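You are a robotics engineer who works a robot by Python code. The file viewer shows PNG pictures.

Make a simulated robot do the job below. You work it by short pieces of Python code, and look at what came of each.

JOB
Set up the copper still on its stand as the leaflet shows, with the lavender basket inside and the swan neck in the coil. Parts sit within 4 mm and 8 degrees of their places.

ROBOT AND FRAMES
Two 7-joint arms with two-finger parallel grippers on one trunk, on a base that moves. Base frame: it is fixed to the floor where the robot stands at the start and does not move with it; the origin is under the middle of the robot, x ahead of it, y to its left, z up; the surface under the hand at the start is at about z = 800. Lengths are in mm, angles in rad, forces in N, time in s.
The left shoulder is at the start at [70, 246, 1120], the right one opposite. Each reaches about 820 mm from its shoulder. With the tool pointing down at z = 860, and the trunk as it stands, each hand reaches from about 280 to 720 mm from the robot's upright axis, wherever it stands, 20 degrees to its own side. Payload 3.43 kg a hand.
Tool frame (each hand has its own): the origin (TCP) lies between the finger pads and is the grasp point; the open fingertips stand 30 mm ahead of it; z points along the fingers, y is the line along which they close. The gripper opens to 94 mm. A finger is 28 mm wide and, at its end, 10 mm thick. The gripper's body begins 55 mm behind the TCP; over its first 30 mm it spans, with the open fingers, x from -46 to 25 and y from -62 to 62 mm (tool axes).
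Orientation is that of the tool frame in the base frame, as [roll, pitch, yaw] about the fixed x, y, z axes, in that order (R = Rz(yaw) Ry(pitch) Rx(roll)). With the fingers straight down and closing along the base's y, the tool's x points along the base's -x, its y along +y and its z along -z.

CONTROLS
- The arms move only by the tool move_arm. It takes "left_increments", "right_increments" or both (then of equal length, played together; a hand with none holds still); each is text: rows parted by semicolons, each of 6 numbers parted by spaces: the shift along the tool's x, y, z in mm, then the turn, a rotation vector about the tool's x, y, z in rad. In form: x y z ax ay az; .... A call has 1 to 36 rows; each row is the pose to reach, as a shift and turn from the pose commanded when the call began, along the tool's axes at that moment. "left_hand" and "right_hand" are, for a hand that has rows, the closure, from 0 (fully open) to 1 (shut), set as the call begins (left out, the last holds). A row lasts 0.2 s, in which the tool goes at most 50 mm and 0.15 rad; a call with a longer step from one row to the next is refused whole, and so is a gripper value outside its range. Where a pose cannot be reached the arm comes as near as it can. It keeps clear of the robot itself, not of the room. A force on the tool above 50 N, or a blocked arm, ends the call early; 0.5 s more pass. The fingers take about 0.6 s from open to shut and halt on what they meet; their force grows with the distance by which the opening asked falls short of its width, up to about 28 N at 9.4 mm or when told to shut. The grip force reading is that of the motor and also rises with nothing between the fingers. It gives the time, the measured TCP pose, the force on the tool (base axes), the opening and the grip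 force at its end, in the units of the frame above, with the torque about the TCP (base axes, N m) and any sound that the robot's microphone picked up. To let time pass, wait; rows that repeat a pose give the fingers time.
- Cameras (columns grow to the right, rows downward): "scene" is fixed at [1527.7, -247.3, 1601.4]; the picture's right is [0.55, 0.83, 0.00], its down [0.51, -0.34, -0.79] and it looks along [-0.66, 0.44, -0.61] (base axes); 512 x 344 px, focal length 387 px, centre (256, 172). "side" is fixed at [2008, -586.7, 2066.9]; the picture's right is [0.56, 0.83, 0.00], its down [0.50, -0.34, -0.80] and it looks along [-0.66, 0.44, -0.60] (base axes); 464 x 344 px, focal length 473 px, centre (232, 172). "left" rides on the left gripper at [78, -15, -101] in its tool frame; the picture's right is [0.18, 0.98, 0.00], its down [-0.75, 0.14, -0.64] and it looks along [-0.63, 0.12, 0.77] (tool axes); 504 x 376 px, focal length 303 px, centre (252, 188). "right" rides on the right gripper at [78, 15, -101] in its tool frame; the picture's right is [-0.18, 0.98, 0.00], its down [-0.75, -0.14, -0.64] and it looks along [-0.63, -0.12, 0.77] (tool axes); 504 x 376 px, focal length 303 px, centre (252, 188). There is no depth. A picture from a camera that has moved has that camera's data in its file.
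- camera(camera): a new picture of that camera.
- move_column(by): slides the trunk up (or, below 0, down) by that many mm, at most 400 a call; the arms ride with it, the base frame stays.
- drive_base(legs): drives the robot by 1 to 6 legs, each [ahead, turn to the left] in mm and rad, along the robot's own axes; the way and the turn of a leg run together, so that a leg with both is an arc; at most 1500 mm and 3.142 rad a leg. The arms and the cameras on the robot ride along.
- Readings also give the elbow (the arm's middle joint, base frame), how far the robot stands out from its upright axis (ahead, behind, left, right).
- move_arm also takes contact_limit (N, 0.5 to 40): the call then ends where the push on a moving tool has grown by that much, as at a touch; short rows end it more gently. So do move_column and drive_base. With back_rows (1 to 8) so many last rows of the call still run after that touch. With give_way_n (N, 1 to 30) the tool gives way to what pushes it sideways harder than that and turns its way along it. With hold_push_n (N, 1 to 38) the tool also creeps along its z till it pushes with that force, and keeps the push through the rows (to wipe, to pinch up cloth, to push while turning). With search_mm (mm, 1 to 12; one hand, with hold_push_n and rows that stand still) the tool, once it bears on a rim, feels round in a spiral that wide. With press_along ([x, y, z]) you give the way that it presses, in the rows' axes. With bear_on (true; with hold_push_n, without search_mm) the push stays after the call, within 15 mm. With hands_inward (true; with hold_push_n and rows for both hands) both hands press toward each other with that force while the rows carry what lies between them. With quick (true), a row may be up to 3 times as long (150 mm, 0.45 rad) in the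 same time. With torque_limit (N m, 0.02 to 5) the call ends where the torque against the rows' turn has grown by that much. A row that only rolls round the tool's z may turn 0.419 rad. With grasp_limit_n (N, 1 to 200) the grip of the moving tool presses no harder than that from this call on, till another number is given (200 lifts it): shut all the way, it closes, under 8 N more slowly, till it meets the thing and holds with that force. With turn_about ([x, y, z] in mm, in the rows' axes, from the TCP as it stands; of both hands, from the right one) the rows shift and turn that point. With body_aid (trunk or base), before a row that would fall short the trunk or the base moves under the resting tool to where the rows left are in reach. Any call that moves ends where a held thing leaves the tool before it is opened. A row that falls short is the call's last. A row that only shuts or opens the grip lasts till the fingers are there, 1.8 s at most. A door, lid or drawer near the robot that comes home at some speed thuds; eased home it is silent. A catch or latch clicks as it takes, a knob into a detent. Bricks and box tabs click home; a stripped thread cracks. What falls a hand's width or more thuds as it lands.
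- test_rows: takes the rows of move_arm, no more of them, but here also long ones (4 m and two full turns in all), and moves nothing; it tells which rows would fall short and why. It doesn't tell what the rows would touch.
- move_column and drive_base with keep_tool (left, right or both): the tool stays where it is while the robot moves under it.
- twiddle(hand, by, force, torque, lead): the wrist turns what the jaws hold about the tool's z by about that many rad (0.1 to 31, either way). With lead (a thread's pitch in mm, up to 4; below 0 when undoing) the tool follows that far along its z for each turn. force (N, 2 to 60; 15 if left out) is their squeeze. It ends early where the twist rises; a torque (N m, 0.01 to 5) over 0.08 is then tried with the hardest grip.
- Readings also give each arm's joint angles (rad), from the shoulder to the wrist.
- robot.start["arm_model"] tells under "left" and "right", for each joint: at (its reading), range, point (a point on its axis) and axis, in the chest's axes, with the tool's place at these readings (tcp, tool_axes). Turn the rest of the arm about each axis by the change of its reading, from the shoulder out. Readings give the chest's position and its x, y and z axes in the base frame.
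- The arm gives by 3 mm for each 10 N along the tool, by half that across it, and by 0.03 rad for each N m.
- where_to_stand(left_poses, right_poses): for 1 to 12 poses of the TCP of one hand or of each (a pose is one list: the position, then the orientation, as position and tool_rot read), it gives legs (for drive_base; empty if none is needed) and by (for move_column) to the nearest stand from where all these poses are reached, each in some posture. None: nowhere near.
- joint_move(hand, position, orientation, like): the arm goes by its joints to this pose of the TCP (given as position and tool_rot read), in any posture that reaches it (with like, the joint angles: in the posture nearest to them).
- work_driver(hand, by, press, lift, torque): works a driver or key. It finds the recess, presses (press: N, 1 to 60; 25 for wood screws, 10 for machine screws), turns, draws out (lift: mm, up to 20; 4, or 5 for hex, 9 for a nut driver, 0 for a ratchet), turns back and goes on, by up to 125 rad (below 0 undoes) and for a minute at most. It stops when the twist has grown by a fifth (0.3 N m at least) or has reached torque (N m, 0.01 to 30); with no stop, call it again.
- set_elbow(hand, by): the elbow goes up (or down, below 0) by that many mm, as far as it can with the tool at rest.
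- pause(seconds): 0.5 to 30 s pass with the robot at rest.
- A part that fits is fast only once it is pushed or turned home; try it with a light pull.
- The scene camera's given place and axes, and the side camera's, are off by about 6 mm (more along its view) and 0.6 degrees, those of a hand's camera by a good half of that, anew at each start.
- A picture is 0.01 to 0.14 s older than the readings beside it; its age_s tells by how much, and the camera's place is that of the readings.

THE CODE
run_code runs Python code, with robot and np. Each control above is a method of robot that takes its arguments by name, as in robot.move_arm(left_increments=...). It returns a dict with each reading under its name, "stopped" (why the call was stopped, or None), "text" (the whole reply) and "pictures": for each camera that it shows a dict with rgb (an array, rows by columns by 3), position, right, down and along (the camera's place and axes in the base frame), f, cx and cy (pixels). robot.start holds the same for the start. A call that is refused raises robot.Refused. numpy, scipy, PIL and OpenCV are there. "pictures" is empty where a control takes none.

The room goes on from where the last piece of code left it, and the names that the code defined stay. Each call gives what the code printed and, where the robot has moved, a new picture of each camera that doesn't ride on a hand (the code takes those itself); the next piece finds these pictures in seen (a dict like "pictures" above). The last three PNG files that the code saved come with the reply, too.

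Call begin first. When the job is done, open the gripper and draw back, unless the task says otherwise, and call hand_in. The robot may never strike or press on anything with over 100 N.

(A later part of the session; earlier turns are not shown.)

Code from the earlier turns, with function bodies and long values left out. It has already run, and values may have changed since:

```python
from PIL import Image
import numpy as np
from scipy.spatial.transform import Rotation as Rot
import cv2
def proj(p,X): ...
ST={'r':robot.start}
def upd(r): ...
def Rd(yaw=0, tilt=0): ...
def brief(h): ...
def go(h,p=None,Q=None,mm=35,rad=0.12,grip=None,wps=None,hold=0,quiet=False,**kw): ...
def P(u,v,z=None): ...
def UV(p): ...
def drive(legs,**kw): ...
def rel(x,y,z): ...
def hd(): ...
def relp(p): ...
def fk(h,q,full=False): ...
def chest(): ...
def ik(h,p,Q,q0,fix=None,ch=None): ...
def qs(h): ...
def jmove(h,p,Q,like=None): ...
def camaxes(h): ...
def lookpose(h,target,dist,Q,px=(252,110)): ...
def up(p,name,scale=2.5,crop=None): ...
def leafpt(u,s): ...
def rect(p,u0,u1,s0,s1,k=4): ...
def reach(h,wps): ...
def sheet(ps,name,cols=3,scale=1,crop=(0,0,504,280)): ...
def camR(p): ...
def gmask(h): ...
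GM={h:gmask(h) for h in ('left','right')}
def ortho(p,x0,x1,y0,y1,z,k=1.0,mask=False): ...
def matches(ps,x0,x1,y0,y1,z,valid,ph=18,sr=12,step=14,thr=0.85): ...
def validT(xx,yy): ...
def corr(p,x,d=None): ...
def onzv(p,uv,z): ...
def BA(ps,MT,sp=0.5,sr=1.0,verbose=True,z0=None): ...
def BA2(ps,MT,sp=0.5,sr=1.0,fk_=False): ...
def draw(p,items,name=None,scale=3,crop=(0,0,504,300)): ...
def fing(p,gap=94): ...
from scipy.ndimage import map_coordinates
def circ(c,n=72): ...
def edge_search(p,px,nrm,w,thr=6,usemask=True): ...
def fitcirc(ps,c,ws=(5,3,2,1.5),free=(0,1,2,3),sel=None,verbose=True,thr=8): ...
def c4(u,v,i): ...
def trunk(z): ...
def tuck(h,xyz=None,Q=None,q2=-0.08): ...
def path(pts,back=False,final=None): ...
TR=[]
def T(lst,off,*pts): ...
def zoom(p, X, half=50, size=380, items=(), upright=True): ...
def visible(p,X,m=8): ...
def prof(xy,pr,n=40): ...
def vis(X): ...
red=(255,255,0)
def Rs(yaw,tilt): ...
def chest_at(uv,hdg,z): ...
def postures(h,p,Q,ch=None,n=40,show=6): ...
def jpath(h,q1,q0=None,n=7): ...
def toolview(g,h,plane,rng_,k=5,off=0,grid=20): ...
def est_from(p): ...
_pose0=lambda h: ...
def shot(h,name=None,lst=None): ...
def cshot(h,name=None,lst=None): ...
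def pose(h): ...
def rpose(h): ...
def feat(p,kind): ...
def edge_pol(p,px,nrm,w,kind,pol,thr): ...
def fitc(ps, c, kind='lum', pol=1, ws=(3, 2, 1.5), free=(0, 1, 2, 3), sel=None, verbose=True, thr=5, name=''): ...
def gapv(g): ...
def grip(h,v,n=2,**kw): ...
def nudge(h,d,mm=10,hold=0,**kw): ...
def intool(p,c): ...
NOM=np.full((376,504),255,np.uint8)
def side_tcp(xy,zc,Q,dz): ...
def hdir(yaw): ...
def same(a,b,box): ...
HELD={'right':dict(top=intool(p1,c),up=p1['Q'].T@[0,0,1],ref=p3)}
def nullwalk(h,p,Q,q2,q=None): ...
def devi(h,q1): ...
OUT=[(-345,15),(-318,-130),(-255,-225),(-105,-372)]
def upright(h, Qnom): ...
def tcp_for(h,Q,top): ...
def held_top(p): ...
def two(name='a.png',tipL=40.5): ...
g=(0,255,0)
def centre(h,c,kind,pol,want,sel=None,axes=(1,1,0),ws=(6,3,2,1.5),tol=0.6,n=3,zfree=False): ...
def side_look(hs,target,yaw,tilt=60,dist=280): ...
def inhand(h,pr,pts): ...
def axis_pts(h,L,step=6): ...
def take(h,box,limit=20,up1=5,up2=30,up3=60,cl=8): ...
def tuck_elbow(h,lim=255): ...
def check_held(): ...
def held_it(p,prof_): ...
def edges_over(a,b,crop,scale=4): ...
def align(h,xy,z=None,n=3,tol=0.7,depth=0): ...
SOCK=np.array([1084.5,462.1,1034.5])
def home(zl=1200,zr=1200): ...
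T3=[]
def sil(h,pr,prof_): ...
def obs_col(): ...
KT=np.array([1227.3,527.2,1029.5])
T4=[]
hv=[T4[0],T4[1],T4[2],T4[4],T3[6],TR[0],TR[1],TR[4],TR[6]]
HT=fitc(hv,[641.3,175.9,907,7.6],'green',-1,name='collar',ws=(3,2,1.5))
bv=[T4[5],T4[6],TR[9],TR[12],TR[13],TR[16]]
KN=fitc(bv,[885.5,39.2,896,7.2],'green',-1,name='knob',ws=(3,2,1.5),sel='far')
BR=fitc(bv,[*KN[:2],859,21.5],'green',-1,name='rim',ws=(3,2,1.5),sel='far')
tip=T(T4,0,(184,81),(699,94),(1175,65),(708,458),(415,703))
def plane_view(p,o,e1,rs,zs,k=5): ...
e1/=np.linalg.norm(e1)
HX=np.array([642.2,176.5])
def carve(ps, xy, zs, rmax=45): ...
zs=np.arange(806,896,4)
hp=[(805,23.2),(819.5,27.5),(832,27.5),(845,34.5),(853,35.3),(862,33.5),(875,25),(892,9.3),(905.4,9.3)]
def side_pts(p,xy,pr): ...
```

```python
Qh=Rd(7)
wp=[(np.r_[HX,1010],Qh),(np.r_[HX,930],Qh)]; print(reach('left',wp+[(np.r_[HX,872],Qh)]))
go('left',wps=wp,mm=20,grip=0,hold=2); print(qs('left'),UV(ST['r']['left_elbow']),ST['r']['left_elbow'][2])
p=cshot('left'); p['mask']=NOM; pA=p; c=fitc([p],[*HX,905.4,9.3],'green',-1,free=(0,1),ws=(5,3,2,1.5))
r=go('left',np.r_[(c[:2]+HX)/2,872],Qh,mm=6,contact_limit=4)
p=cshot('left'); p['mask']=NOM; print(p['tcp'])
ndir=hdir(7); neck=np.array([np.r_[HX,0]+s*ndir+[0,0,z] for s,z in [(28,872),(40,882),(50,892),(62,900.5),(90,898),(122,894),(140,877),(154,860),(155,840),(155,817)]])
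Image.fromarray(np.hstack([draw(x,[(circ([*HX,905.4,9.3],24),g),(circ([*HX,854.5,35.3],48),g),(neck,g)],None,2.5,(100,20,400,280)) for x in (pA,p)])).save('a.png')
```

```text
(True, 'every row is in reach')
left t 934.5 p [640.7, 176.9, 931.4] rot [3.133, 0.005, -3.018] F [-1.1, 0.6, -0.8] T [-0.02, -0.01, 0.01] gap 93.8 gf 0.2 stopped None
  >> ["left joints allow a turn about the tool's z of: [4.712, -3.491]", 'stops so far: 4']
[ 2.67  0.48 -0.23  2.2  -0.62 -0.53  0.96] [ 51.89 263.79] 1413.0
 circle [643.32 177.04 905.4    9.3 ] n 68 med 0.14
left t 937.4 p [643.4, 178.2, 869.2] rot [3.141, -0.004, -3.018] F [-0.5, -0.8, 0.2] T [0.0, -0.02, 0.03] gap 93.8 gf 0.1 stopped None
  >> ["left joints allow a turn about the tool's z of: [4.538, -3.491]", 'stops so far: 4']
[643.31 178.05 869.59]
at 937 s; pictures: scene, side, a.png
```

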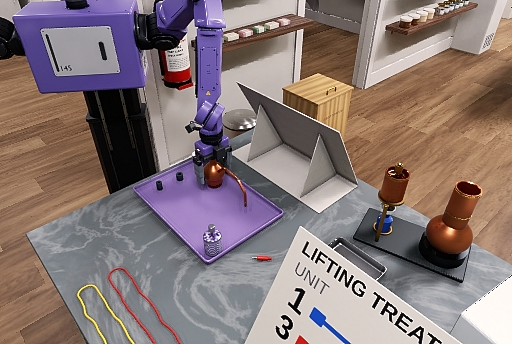

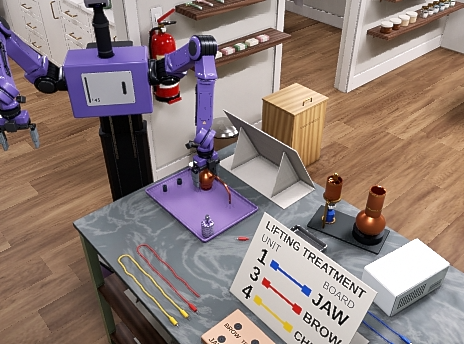

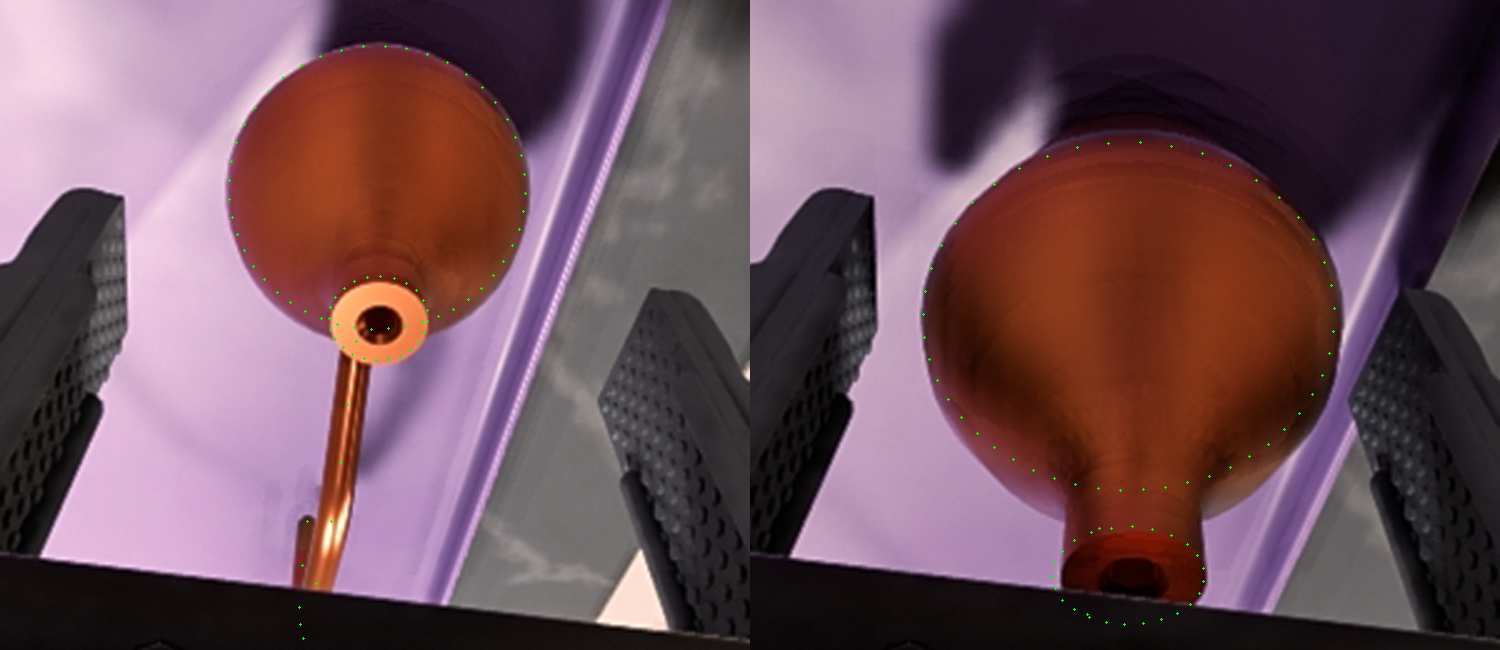

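```python
nudge('left',[-0.5,-0.7,2],hold=2,quiet=True)
p0_=cshot('left')
grip('left',1.0,n=8,grasp_limit_n=200); p1=cshot('left'); p1['mask']=NOM; print(p1['tcp'])
nudge('left',[0,0,6],mm=1.5,hold=2); p2=cshot('left')
upd(robot.pause(seconds=5)); brief('left'); p3=cshot('left')
Image.fromarray(np.hstack([edges_over(p1,x,(140,50,380,280),3) for x in (p2,p3)])).save('a.png')
```

```text
left t 940.2 p [643.0, 177.8, 873.0] rot [-3.14, -0.004, -3.015] F [0.5, -0.8, 1.0] T [0.04, 0.03, 0.01] gap 70.8 gf 28.1 stopped None
  >> ["left joints allow a turn about the tool's z of: [4.538, -3.491]", 'stops so far: 4']
[643.53 177.34 872.61]
left t 941.7 p [642.7, 176.3, 878.1] rot [-3.14, -0.004, -3.015] F [-0.2, -0.3, -0.9] T [0.01, 0.04, -0.01] gap 70.8 gf 28.2 stopped None
  >> ["left joints allow a turn about the tool's z of: [4.538, -3.491]", 'stops so far: 4']
left t 946.7 p [643.0, 176.3, 878.2] rot [-3.14, -0.004, -3.015] F [-0.7, 0.7, -2.4] T [0.0, 0.02, 0.04] gap 70.8 gf 27.9 stopped None
  >> ['stops so far: 4']
at 947 s; pictures: scene, side, a.png
```

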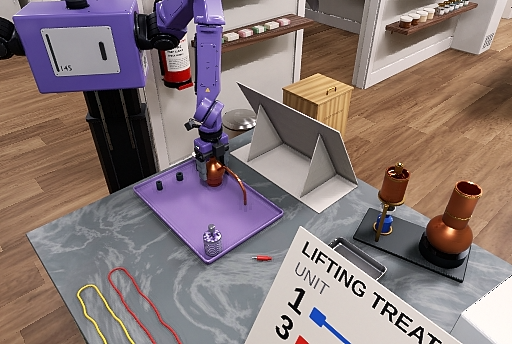

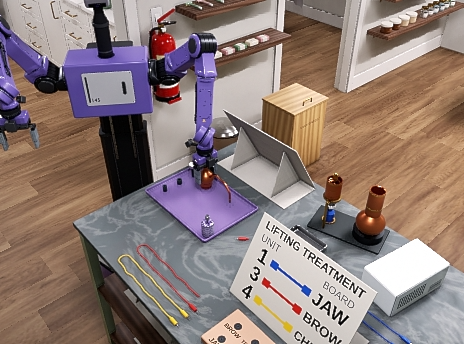

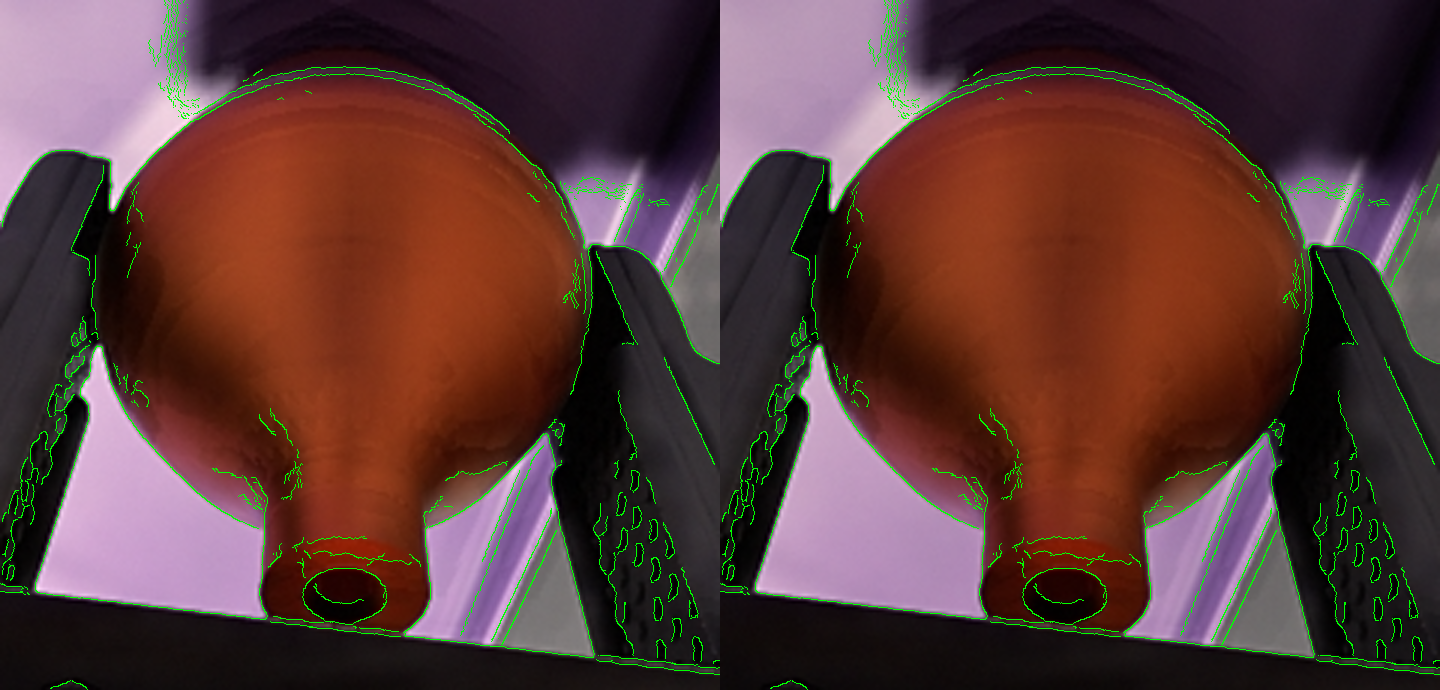

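```python
c1=fitc([p1],[642.9,176.9,905.4,4.16],'lum',1,free=(0,1),ws=(5,3,2,1.5),thr=2); top=intool(p1,c1); print(top)
HELD['left']=dict(top=top,up=p1['Q'].T@[0,0,1],ref=p3,box=(215,200,295,262),tip=intool(p1,np.r_[c1[:2],817]+155*hdir(7)),nd=p1['Q'].T@hdir(7))
print(HELD['left']['tip'])
nudge('left',[0,0,40],mm=5,quiet=True,contact_limit=6)
go('left',wps=[(pose('left')[0]+[0,0,130],None),(rel(480,170,1120),Rd(hd()))],mm=20,quiet=True); check_held()
ok=side_look('right',rel(550,170,1080),hd()+72,tilt=58,dist=340)
SV=[]
for xyz,yw in (((480,170,1120),0),((490,180,1120),-35),((520,200,1120),-75),((500,130,1120),35)):
    go('left',rel(*xyz),Rd(hd()+yw),quiet=True,hold=2,mm=20,rad=0.08)
    pr=cshot('right'); pr['mask']=NOM; pr['other']=pose('left'); SV.append(pr)
def tip_pts(): H=HELD['left']; return [H['tip']+H['up']*s for s in (0,10,20,30,40)]
hprof=[(0,9.3),(10,9.3),(51,35.3),(76,27.5),(86,27.5),(87,23.2),(93,23.2),(100.4,23.2)]
def hv_(pr):
    a,Q=pr['other']; it=[(sil('left',pr,hprof),g),(inhand('left',pr,tip_pts()),g)]
    return [zoom(pr,a+Q@(HELD['left']['top']-60*HELD['left']['up']),55,380,it),zoom(pr,a+Q@(HELD['left']['tip']+20*HELD['left']['up']),35,380,it)]
ims=[hv_(pr) for pr in SV]; sheet([i[0] for i in ims]+[i[1] for i in ims],'a.png',4)
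```

```text
circle [644.31 177.3  905.4    4.16] n 63 med 0.6
[ -0.64  -0.2  -32.8 ]
[-155.99   -0.39   55.  ]
left gap 70.8 (np.int64(0), np.int64(0), 0.93)
[ 476.33  -24.36 1143.1 ] True
elbow [ 242.4  -445.33 1318.3 ]
at 968 s; pictures: scene, side, a.png
```

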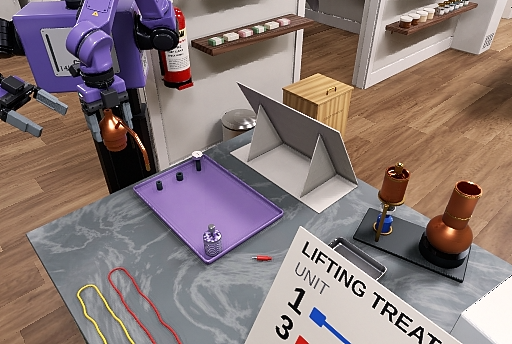

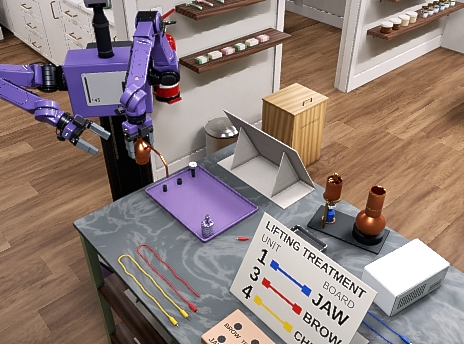

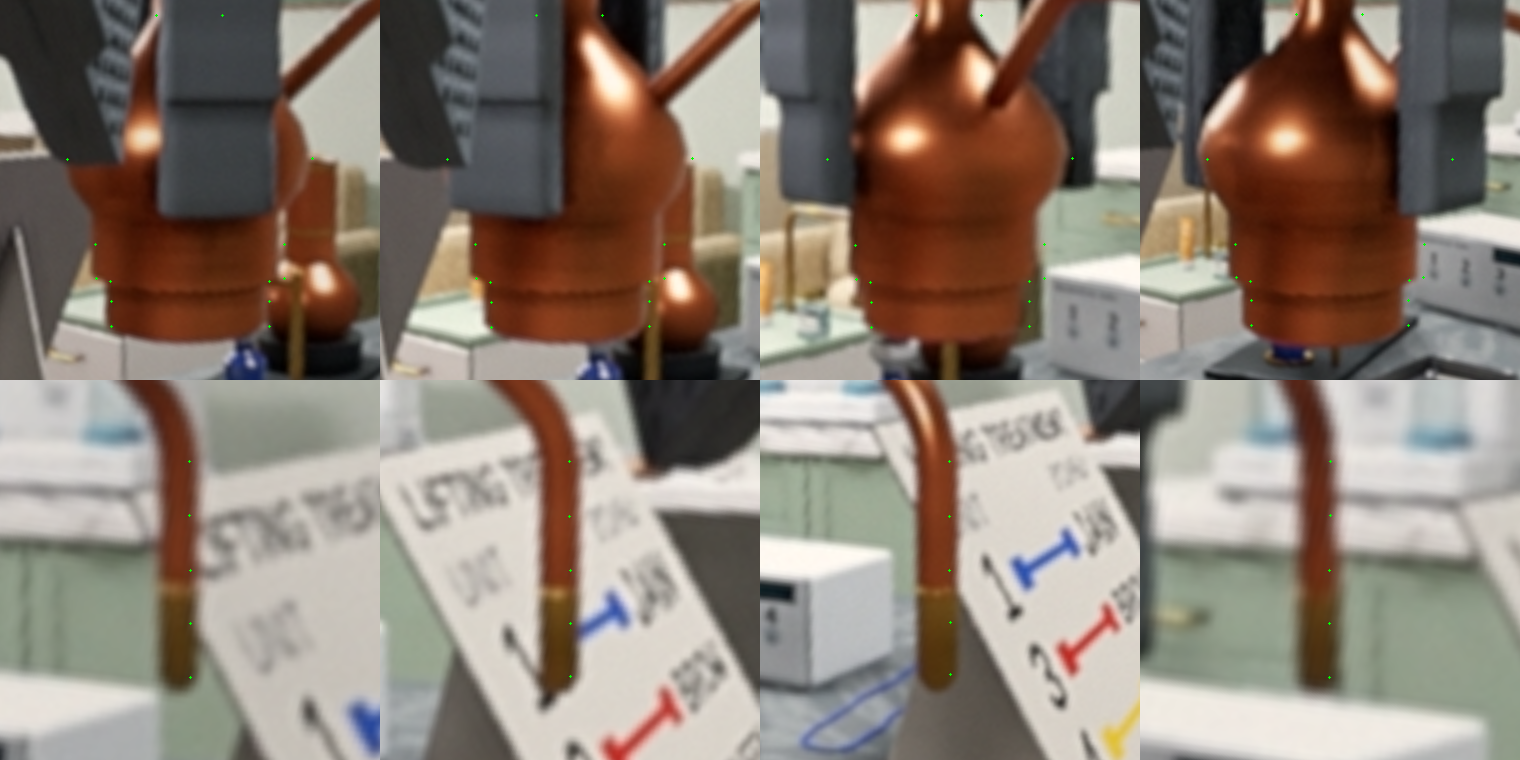

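```python
HELD['left']['tip']=HELD['left']['tip']-1.5*HELD['left']['up']
go('left',rel(500,180,1170),Rd(hd()),mm=20,rad=0.08,quiet=True)
go('right',rel(490,-170,1130),Rd(hd()),quiet=True); upd(robot.set_elbow(hand='right',by=100))
trunk(1230)
drive([[0,np.radians(36-hd())]])
print(UV(pose('left')[0]),pose('left')[0][2])
Qc=Rd(8); KX=np.array([885.5,39.0])
wp=[(np.r_[KX,1040],Qc),(np.r_[KX,940],Qc)]
print(reach('right',wp+[(np.r_[KX,908],Qc)]))
```

```text
chest [142.1, 9.1, 1230.3]
base [143.2  11.5] uv [-333.98  466.56] hd 35.9 out [561.0, 272.0, 321.0, 333.0] stopped None ['stops so far: 4']
[24.06 71.21] 1200.5634780618534
(True, 'every row is in reach')
at 979 s; pictures: scene, side
```

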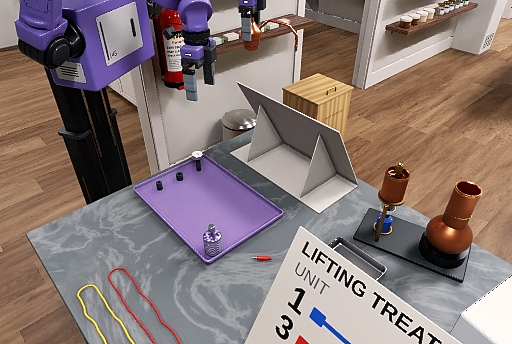

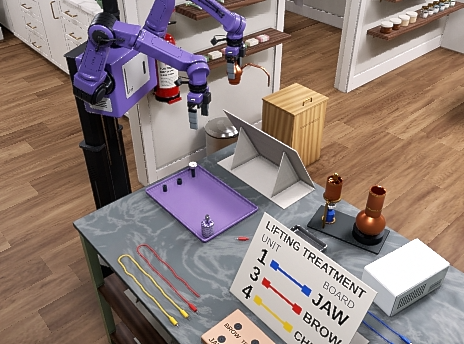

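```python
go('right',wps=wp,mm=20,grip=gapv(40),hold=2); print(qs('right'),ST['r']['right_elbow'])
p=cshot('right'); p['mask']=NOM; pA=p; c=fitc([p],[*KX,859.6,23.3],'green',-1,free=(0,1),ws=(5,3,2,1.5),sel='near')
r=go('right',np.r_[KX,913.5],Qc,mm=6,contact_limit=4)
p=cshot('right'); p['mask']=NOM; print(p['tcp'])
it=[(circ([*KX,896.3,7.6],24),g),(circ([*KX,859.6,23.3],48),g),(circ([*KX,805,22.7],48),g)]
Image.fromarray(np.hstack([draw(x,it,None,4,(150,20,340,220)) for x in (pA,p)])).save('a.png')
```

```text
right t 983.7 p [885.9, 39.0, 940.2] rot [3.137, -0.001, -3.0] F [0.5, 0.0, 0.4] T [0.02, 0.0, 0.01] gap 40.6 gf 0.1 stopped None
  >> ["right joints allow a turn about the tool's z of: [2.618, -4.014]", 'stops so far: 4']
[ 1.93  0.36  0.04  0.96  0.11 -1.13  0.58] [618.0, -74.4, 1297.2]
 circle [884.88  40.09 859.6   23.3 ] n 41 med 0.13
right t 985.4 p [885.5, 38.8, 912.1] rot [-3.139, 0.004, -3.007] F [-0.5, 0.2, 1.1] T [0.0, 0.02, 0.0] gap 40.6 gf 0.1 stopped None
  >> ["right joints allow a turn about the tool's z of: [2.618, -4.014]", 'stops so far: 4']
[886.32  39.6  912.95]
at 985 s; pictures: scene, side, a.png
```

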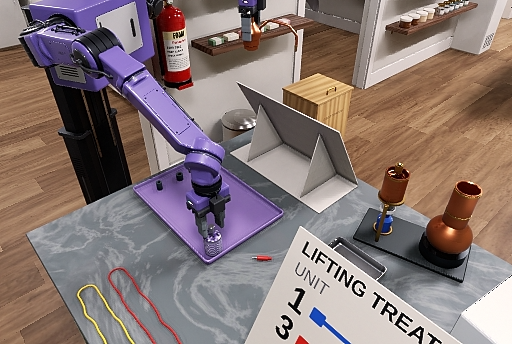

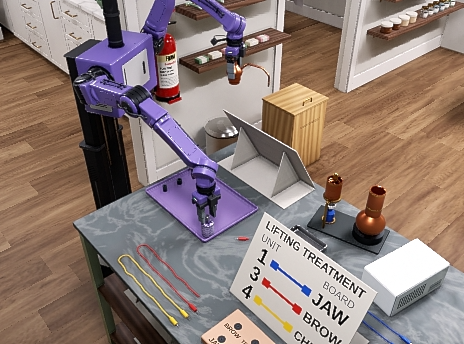

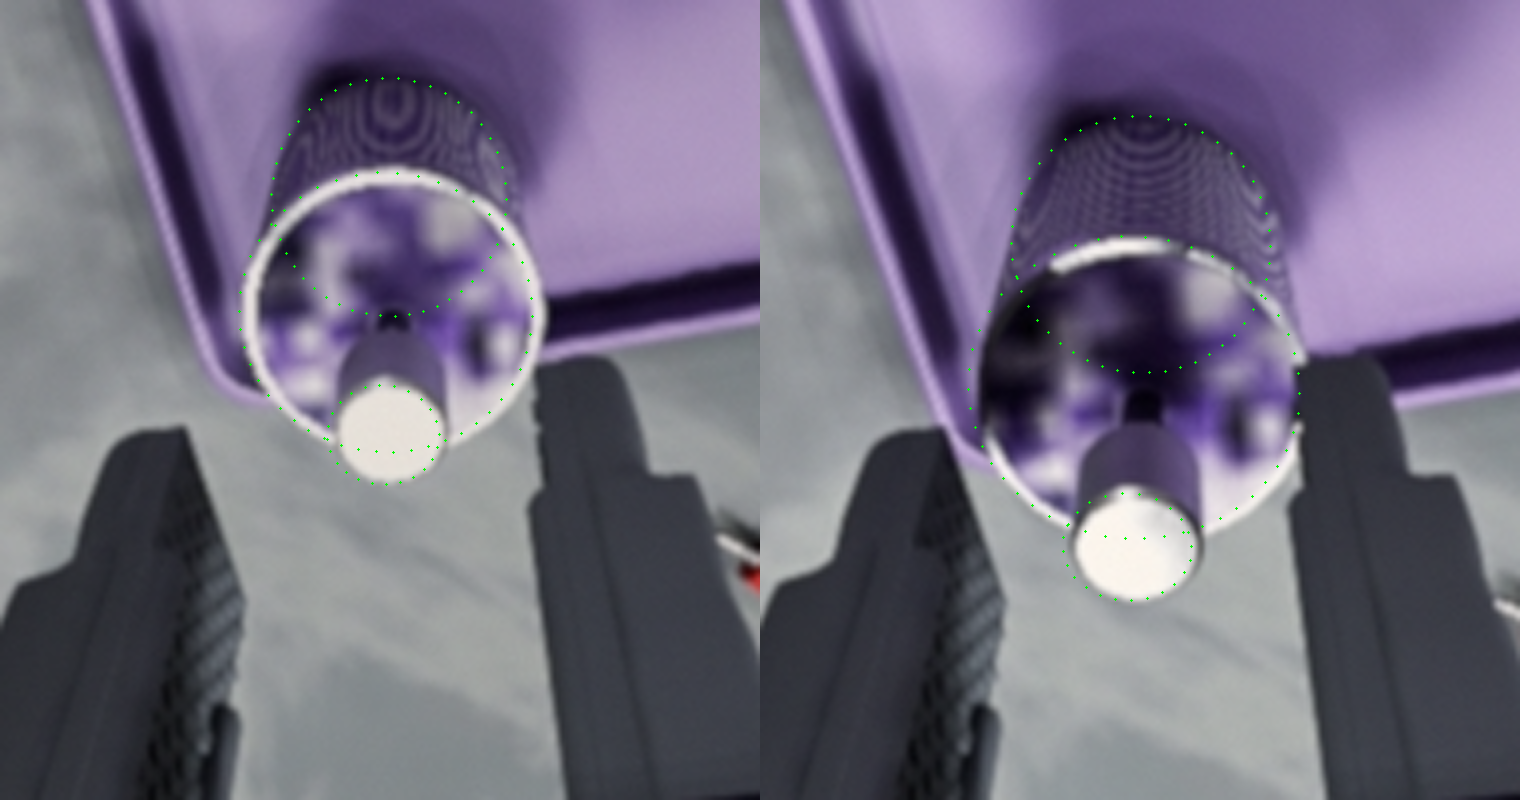

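```python
import inspect
p=cshot('right','r0.png')
print(p['tcp'], HELD)
```

```text
[886.32  39.6  912.95] {'right': None, 'left': {'top': array([ -0.64,  -0.2 , -32.8 ]), 'up': array([ 0., -0., -1.]), 'ref': {'position': array([571.23, 152.95, 973.02]), 'right': array([-0.31,  0.95, -0.  ]), 'down': array([0.74, 0.24, 0.63]), 'along': array([ 0.6 ,  0.19, -0.77]), 'f': 302.7, 'cx': 252.0, 'cy': 188.0, 'age_s': 0.039, 'rgb': array([[[195, 166, 185],
        [195, 168, 186],
        [196, 169, 186],
        ...,
        [ 63,  59,  60],
        [ 63,  60,  61],
        [ 63,  61,  61]],

       [[195, 167, 186],
        [195, 168, 186],
        [196, 169, 187],
        ...,
        [ 64,  61,  61],
        [ 63,  61,  61],
        [ 63,  61,  60]],

       [[194, 167, 185],
        [194, 166, 185],
        [196, 168, 186],
        ...,
        [ 62,  61,  60],
        [ 62,  61,  60],
        [ 62,  60,  59]],

       ...,

       [[ 42,  25,  60],
        [ 42,  25,  61],
        [ 43,  26,  62],
        ...,
        [ 12,   8,   6],
        [ 11,   7,   5],
        [ 11,   7,   6]],

       [[ 42,  25,  60],
        [ 42,  25,  60],
        [ 42,  25,  61],
        ...,
        [ 20,  15,  12],
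        [ 18,  12,   9],
        [ 18,  13,  10]],

       [[ 42,  25,  60],
        [ 43,  25,  60],
        [ 44,  26,  61],
        ...,
        [ 35,  28,  26],
        [ 34,  28,  24],
        [ 35,  29,  26]]], shape=(376, 504, 3), dtype=uint8), 'tcp': array([642.6 , 176.92, 877.97]), 'Q': array([[-0.99, -0.13, -0.  ],
       [-0.13,  0.99, -0.  ],
       [ 0.  , -0.  , -1.  ]]), 'h': 'left', 'gap': 70.8, 'q': array([ 2.46,  0.47, -0.2 ,  2.13, -0.67, -0.37,  0.95]), 'base': (array([144.7,   8.6]), -0.445), 't': 946.7, 'raw': {'position': array([567.5, 153.1, 978.8]), 'right': array([-0.31,  0.95,  0.  ]), 'down': array([0.73, 0.24, 0.64]), 'along': array([ 0.61,  0.2 , -0.77]), 'f': 302.7, 'cx': 252.0, 'cy': 188.0, 'age_s': 0.039, 'rgb': array([[[195, 166, 185],
        [195, 168, 186],
        [196, 169, 186],
        ...,
        [ 63,  59,  60],
        [ 63,  60,  61],
        [ 63,  61,  61]],

       [[195, 167, 186],
        [195, 168, 186],
        [196, 169, 187],
        ...,
        [ 64,  61,  61],
        [ 63,  61,  61],
        [ 63,  61,  60]],

       [[194, 167, 185],
        [194, 166, 185],
        [196, 168, 186],
        ...,
        [ 62,  61,  60],
        [ 62,  61,  60],
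        [ 62,  60,  59]],

       ...,

       [[ 42,  25,  60],
        [ 42,  25,  61],
        [ 43,  26,  62],
        ...,
        [ 12,   8,   6],
        [ 11,   7,   5],
        [ 11,   7,   6]],

       [[ 42,  25,  60],
        [ 42,  25,  60],
        [ 42,  25,  61],
        ...,
        [ 20,  15,  12],
        [ 18,  12,   9],
        [ 18,  13,  10]],

       [[ 42,  25,  60],
        [ 43,  25,  60],
        [ 44,  26,  61],
        ...,
        [ 35,  28,  26],
        [ 34,  28,  24],
        [ 35,  29,  26]]], shape=(376, 504, 3), dtype=uint8), 'tcp': array([643. , 176.3, 878.2]), 'Q': array([[-0.99, -0.13, -0.  ],
       [-0.13,  0.99, -0.  ],
       [ 0.  , -0.  , -1.  ]]), 'h': 'left', 'gap': 70.8, 'q': array([ 2.46,  0.47, -0.2 ,  2.13, -0.67, -0.37,  0.95]), 'base': (array([144.7,   8.6]), -0.445), 't': 946.7}}, 'box': (215, 200, 295, 262), 'tip': array([-155.99,   -0.39,   56.5 ]), 'nd': array([-1., -0., -0.])}}
at 985 s; pictures: none, as the robot has not moved
```

```python
bx=(225,90,275,170)
p1,p3=take('right',bx,20,up1=5,up2=30,up3=0)
it=[(circ([*KX,896.3,8]),g),(circ([*KX,859.6,23.3]),g)] if False else []
from PIL import Image
sheet([Image.fromarray(p1['rgb']),Image.fromarray(p3['rgb'])],'a.png',2)
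print(p1['tcp'],p3['tcp'],ST['r']['right_finger_gap'])
```

```text
right t 987.9 p [885.2, 39.0, 912.2] rot [-3.141, 0.002, -3.007] F [-0.6, -0.6, 0.8] T [-0.04, 0.01, 0.04] gap 15.0 gf 18.8 stopped None
  >> ["right joints allow a turn about the tool's z of: [2.618, -4.014]", 'stops so far: 4']
right t 989.2 p [884.9, 38.4, 916.5] rot [-3.141, 0.002, -3.007] F [-0.2, 0.9, -0.3] T [-0.03, 0.01, 0.03] gap 15.0 gf 19.0 stopped None
  >> ["right joints allow a turn about the tool's z of: [2.618, -4.014]", 'stops so far: 4']
(np.int64(0), np.int64(0), 0.99)
right t 991.6 p [885.3, 38.6, 946.8] rot [-3.141, 0.002, -3.007] F [-0.2, 0.5, 0.6] T [-0.05, -0.02, 0.01] gap 15.0 gf 18.3 stopped None
  >> ["right joints allow a turn about the tool's z of: [2.618, -4.014]", 'stops so far: 4']
(np.int64(0), np.int64(0), 0.98)
[886.    39.91 912.98] [885.17  39.68 947.56] 15.0
at 992 s; pictures: scene, side, a.png
```

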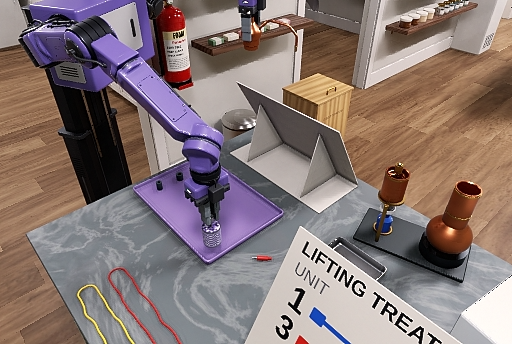

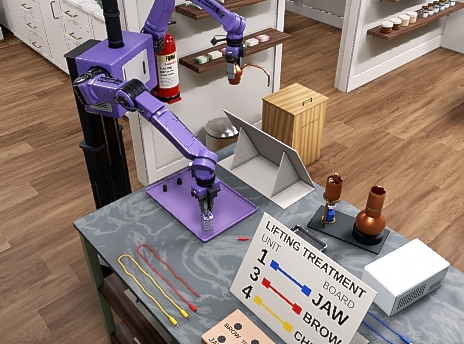

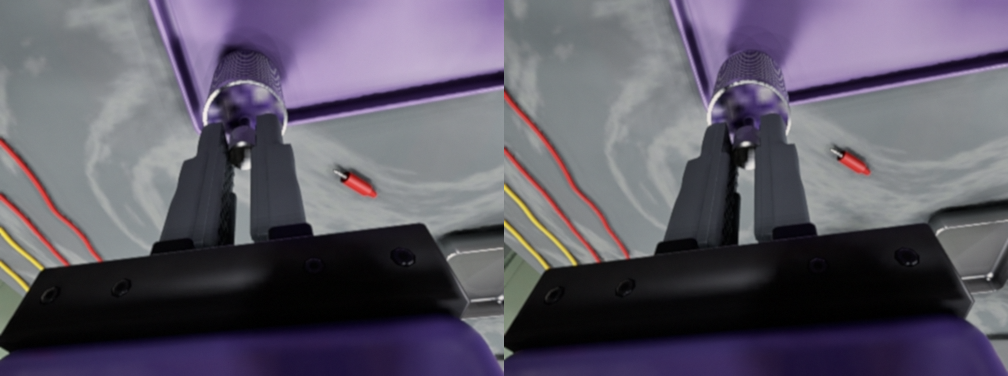

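```python
nudge('right',[0,0,60],mm=10,hold=2)
p3=cshot('right'); p3['mask']=NOM; print(same(p1,p3,bx))
HELD['right']=dict(top=intool(p1,[*KX,896.3]),up=p1['Q'].T@np.array([0,0,1.]),ref=p3,box=bx)
print(HELD['right']['top'],HELD['right']['up'])
BPROF=[(8.3,8),(36.7,23.3),(91.3,22.7)]
draw(p3,held_it(p3,BPROF),'a.png',4,(190,30,310,190))
```

```text
right t 993.3 p [885.2, 39.6, 1008.0] rot [-3.141, 0.002, -3.007] F [-0.1, -0.3, -1.0] T [0.0, 0.01, 0.01] gap 15.0 gf 18.6 stopped None
  >> ["right joints allow a turn about the tool's z of: [2.618, -4.014]", 'stops so far: 4']
(np.int64(0), np.int64(0), 0.96)
[ 0.62 -0.82 16.68] [-0. -0. -1.]
at 993 s; pictures: scene, side, a.png
```

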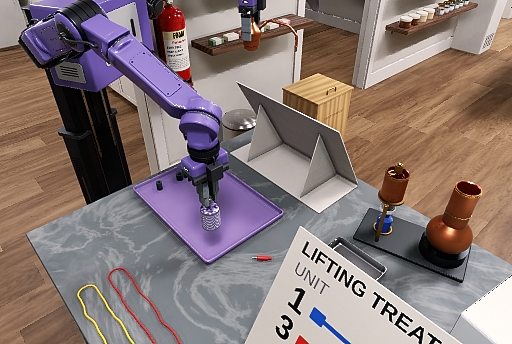

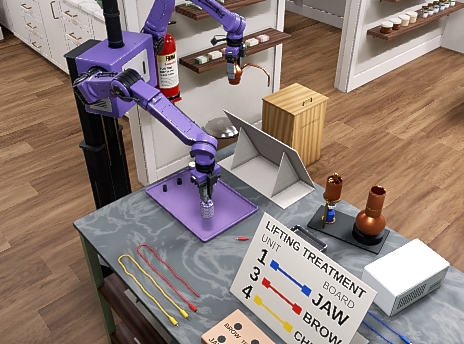

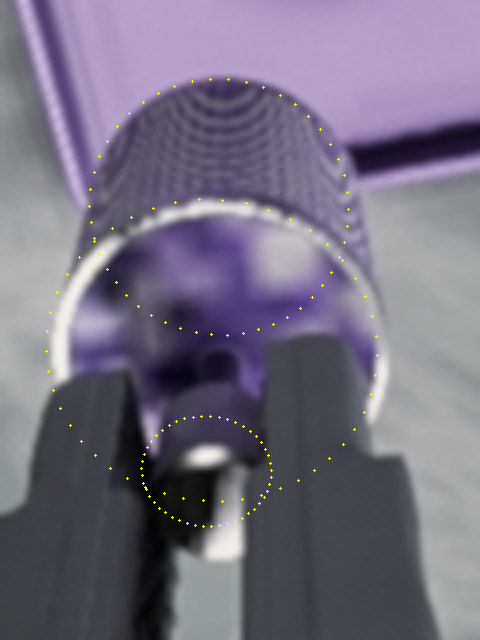

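```python
HELD['right']['top'][1]=0.0
ok=home(1220,1230); print(ok,ST['r']['stands out'],ST['r']['left_elbow'] if 'left_elbow' in ST['r'] else list(ST['r'].keys()))
check_held()
```

```text
chest [143.2, 10.0, 1246.2]
left elbow [ 207.49  254.73 1501.9 ] [581.0, 272.0, 311.0, 333.0]
right elbow [ 208.73 -274.19 1499.7 ] [581.0, 272.0, 311.0, 333.0]
True [581.0, 272.0, 311.0, 333.0] [162.1, 339.5, 1501.9]
left gap 70.8 (np.int64(-1), np.int64(-9), 0.74)
right gap 15.0 (np.int64(5), np.int64(0), 0.56)
at 1000 s; pictures: scene, side
```

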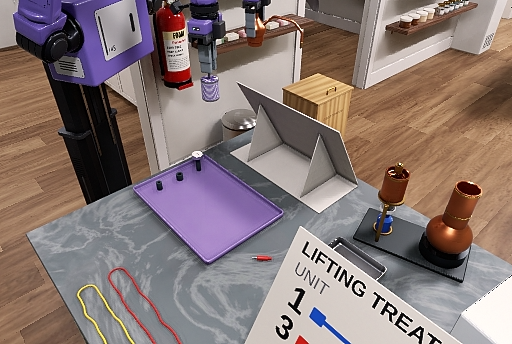

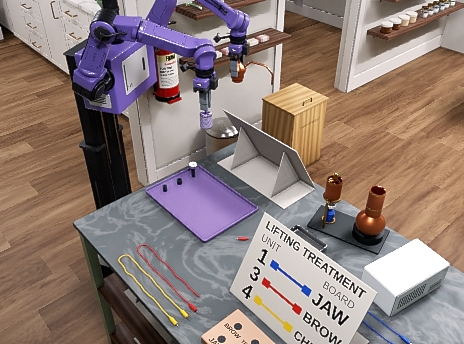

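```python
pl=cshot('left'); pr_=cshot('right')
a=draw(pr_,held_it(pr_,BPROF),'a.png',3,(170,20,330,200))
sheet([Image.fromarray(HELD['left']['ref']['rgb']),Image.fromarray(pl['rgb'])],'b.png',2)
```

```text
at 1000 s; pictures: a.png, b.png
```

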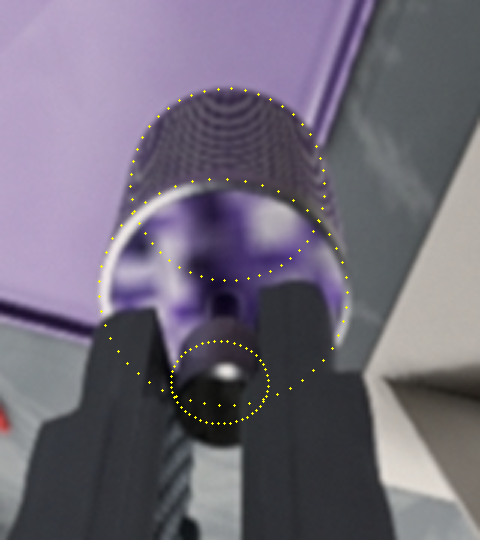

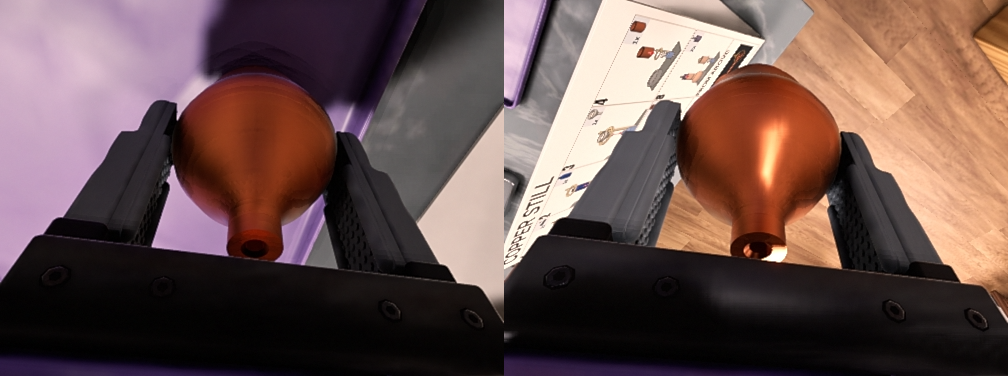

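```python
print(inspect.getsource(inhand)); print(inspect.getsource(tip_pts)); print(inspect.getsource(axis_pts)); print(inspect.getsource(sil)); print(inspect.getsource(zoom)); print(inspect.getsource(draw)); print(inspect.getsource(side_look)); print(hprof)
ps=robot.camera(camera='scene')['pictures']['scene']; pd=robot.camera(camera='side')['pictures']['side']
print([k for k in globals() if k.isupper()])
```

```text
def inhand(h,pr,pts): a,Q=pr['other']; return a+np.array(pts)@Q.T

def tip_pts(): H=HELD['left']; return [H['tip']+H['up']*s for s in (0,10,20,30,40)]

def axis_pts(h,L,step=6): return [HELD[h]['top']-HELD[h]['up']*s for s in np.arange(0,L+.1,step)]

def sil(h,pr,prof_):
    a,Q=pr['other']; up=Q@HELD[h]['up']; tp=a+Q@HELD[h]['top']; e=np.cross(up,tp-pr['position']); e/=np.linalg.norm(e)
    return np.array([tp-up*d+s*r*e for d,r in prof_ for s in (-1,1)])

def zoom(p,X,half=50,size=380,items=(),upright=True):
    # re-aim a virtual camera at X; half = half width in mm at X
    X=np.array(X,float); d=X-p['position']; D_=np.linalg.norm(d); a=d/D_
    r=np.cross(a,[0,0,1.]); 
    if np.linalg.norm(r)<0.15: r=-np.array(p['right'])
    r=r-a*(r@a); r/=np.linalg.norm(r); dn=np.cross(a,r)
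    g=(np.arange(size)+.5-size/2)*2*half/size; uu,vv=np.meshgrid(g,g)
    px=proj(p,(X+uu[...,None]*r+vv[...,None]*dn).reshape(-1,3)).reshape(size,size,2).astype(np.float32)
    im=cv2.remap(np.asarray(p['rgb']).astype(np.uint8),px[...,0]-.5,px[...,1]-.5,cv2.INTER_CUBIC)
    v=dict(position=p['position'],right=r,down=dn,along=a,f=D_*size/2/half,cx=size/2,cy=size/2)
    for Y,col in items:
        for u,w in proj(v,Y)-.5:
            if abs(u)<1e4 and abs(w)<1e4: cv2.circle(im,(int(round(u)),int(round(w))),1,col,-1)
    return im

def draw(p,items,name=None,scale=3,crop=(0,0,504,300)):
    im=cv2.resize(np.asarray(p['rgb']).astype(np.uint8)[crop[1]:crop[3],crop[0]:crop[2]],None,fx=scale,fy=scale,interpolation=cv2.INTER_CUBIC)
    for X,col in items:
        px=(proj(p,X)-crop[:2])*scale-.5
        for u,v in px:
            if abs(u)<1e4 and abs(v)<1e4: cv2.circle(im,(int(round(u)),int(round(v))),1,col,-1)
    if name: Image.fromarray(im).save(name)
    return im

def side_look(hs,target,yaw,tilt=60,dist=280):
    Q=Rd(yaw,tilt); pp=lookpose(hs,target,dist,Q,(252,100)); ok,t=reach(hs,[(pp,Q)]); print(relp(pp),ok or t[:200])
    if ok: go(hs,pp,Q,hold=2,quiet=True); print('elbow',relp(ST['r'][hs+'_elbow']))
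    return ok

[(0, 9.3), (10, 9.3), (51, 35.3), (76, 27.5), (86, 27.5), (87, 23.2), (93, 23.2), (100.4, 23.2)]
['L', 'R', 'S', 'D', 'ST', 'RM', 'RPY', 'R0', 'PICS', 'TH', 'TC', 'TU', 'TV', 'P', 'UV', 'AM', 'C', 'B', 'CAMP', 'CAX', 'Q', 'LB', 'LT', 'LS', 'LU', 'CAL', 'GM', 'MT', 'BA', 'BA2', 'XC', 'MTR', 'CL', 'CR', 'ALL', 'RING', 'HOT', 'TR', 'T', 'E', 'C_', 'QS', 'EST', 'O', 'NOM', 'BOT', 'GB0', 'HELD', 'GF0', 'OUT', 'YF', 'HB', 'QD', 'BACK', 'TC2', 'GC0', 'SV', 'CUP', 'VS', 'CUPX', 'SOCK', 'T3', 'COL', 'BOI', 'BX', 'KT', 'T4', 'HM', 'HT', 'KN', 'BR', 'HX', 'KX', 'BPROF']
at 1000 s; pictures: none, as the robot has not moved
```

```python
H0=dict(HELD['left'])
def tilt_helmet(deg,shift=(0,0,0)):
    Rr=Rot.from_rotvec([0,np.radians(deg),0]).as_matrix(); c0=H0['top']-51*H0['up']
    H=dict(H0); H['top']=c0+Rr@(H0['top']-c0)+shift; H['tip']=c0+Rr@(H0['tip']-c0)+shift; H['up']=Rr@H0['up']; H['nd']=Rr@H0['nd']; return H
ims=[]
for pp in (H0['ref'],pl):
    HELD['left']=H0
    q=dict(pp); q['rgb']=(255*(pp['rgb']/255.)**0.6).astype(np.uint8)
    ims.append(draw(q,held_it(pp,[(0,9.3),(0,4.2),(86,27.5),(100.4,23.2)]),None,3,(160,40,350,280)))
sheet(ims,'a.png',2)
a_,Q_=pose('left'); ims=[]
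for pc in (ps,pd):
    pc['other']=(a_,Q_)
    ims.append(zoom(pc,a_+Q_@[-70,0,20],130,500,[(inhand('left',pc,tip_pts()),g),(sil('left',pc,hprof),red)]))
sheet(ims,'b.png',2)
```

```text
at 1000 s; pictures: a.png, b.png
```

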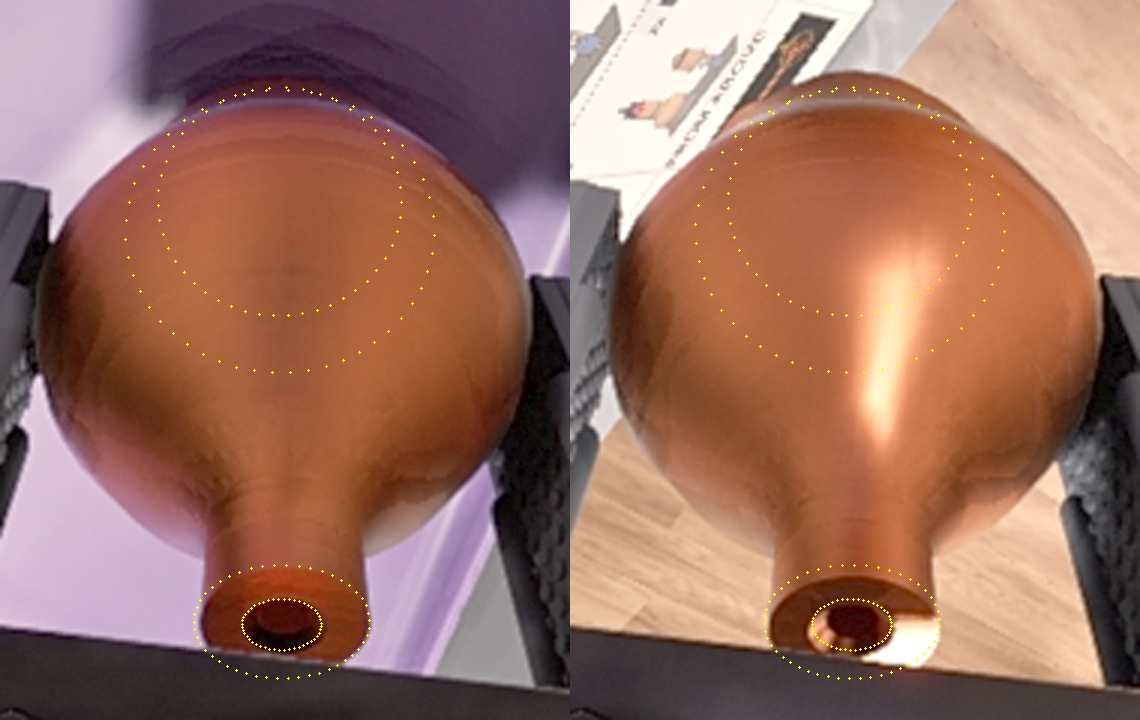

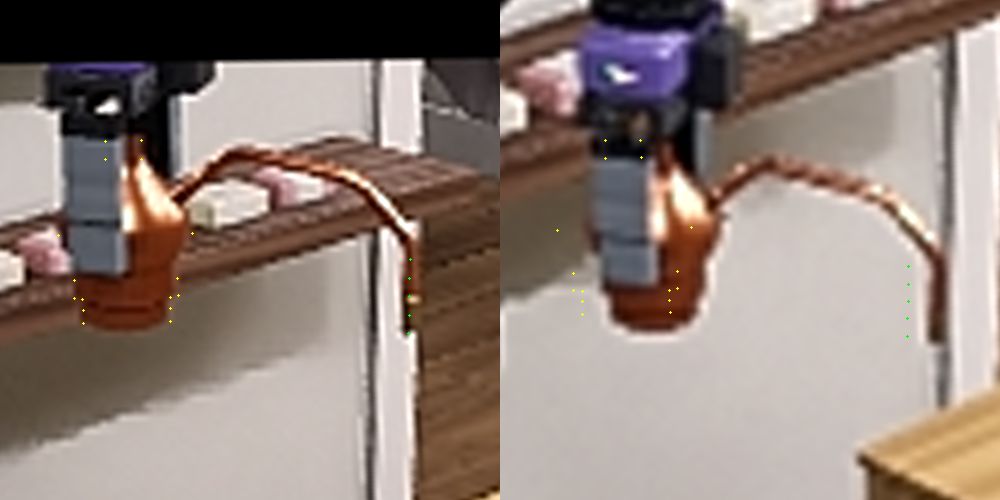

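```python
HELD['left']=H0; pl0=pl
ok=path(OUT+[(790,-390)],final=-82); print(ok)
pl=cshot('left'); pr_=cshot('right')
q=dict(pl); q['rgb']=(255*(pl['rgb']/255.)**0.6).astype(np.uint8)
sheet([draw(q,held_it(pl,[(0,9.3),(0,4.2),(86,27.5),(100.4,23.2)]),None,2,(130,20,380,280)),draw(pr_,held_it(pr_,BPROF),None,2,(130,20,380,280))],'a.png',2)
print(ST['r']['left_finger_gap'],ST['r']['right_finger_gap'],relp(KT),relp(SOCK),hd())
```

```text
base [144.3  10.2] uv [-333.07  468.  ] hd 98.5 out [582.0, 272.0, 311.0, 334.0] stopped None ['stops so far: 4']
base [ 71.4 449.3] uv [-344.15   23.03] hd 99.4 out [583.0, 272.0, 312.0, 333.0] stopped None ['stops so far: 4']
base [ 74.1 610.5] uv [-319.05 -136.23] hd 87.9 out [584.0, 272.0, 312.0, 333.0] stopped None ['stops so far: 4']
base [119.9 705.9] uv [-260.41 -224.33] hd 62.9 out [578.0, 272.0, 312.0, 333.0] stopped None ['stops so far: 4']
base [255.3 873.4] uv [-103.02 -371.35] hd 52.1 out [585.0, 272.0, 312.0, 333.0] stopped None ['stops so far: 4']
base [252.1 868.9] uv [-106.82 -367.34] hd 9.1 out [581.0, 272.0, 311.0, 333.0] stopped None ['stops so far: 4']
base [1132.6 1023.5] uv [ 786.63 -397.89] hd -80.6 out [581.0, 272.0, 313.0, 331.0] stopped None ['stops so far: 4']
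True
70.8 15.0 [ 505.1   12.5 1029.5] [ 546.04 -139.   1034.5 ] -80.61516177490682
at 1028 s; pictures: scene, side, a.png
```

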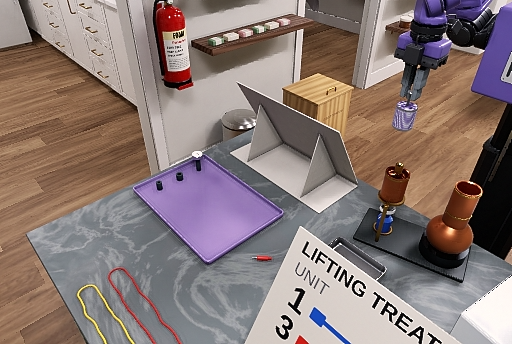

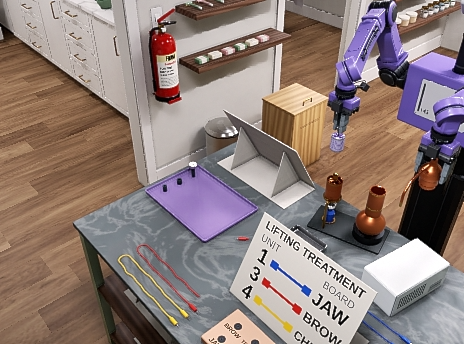

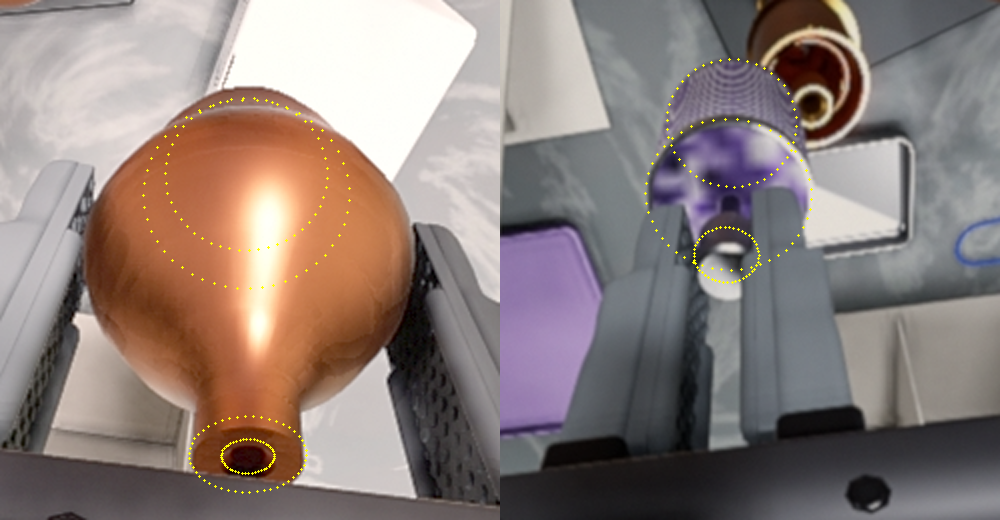

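```python
wl=[(rel(480,290,1220),Rd(hd()))]; print(reach('left',wl)[0]); go('left',wps=wl,mm=20)
QB=upright('right',Rd(hd()+15))
back=QB@np.array([1,0,0.])  # toward the camera
w=[(tcp_for('right',QB,[KT[0],KT[1],1029.5+91.3+70])+back*45,QB)]
ok,t=reach('right',w+[(tcp_for('right',QB,[KT[0],KT[1],1020]),QB)]); print(ok,t[:300])
if ok:
    go('right',wps=w,mm=20,hold=2)
    VB=[]; p=cshot('right',lst=VB); p['mask']=NOM
    draw(p,held_it(p,BPROF)+[(circ([*KT,26]),g),(circ([*KT,28.5]),g)],'a.png',4,(140,0,380,240))
    print(relp(ST['r']['right_elbow']))
```

```text
True
left t 1029.6 p [1496.8, 599.4, 1221.1] rot [-3.136, 0.0, 1.739] F [-0.3, 1.2, -1.7] T [-0.01, 0.0, 0.01] gap 70.8 gf 28.0 stopped None
  >> ["left joints allow a turn about the tool's z of: [5.061, -2.618]", 'stops so far: 4']
True every row is in reach
right t 1032.4 p [1208.5, 567.4, 1206.6] rot [3.14, 0.006, 1.994] F [-1.1, 0.1, -0.9] T [0.0, -0.04, 0.01] gap 15.0 gf 18.4 stopped None
  >> ["right joints allow a turn about the tool's z of: [0.873, -5.236]", 'stops so far: 4']
[ 203.49 -191.55 1499.7 ]
at 1032 s; pictures: scene, side, a.png
```

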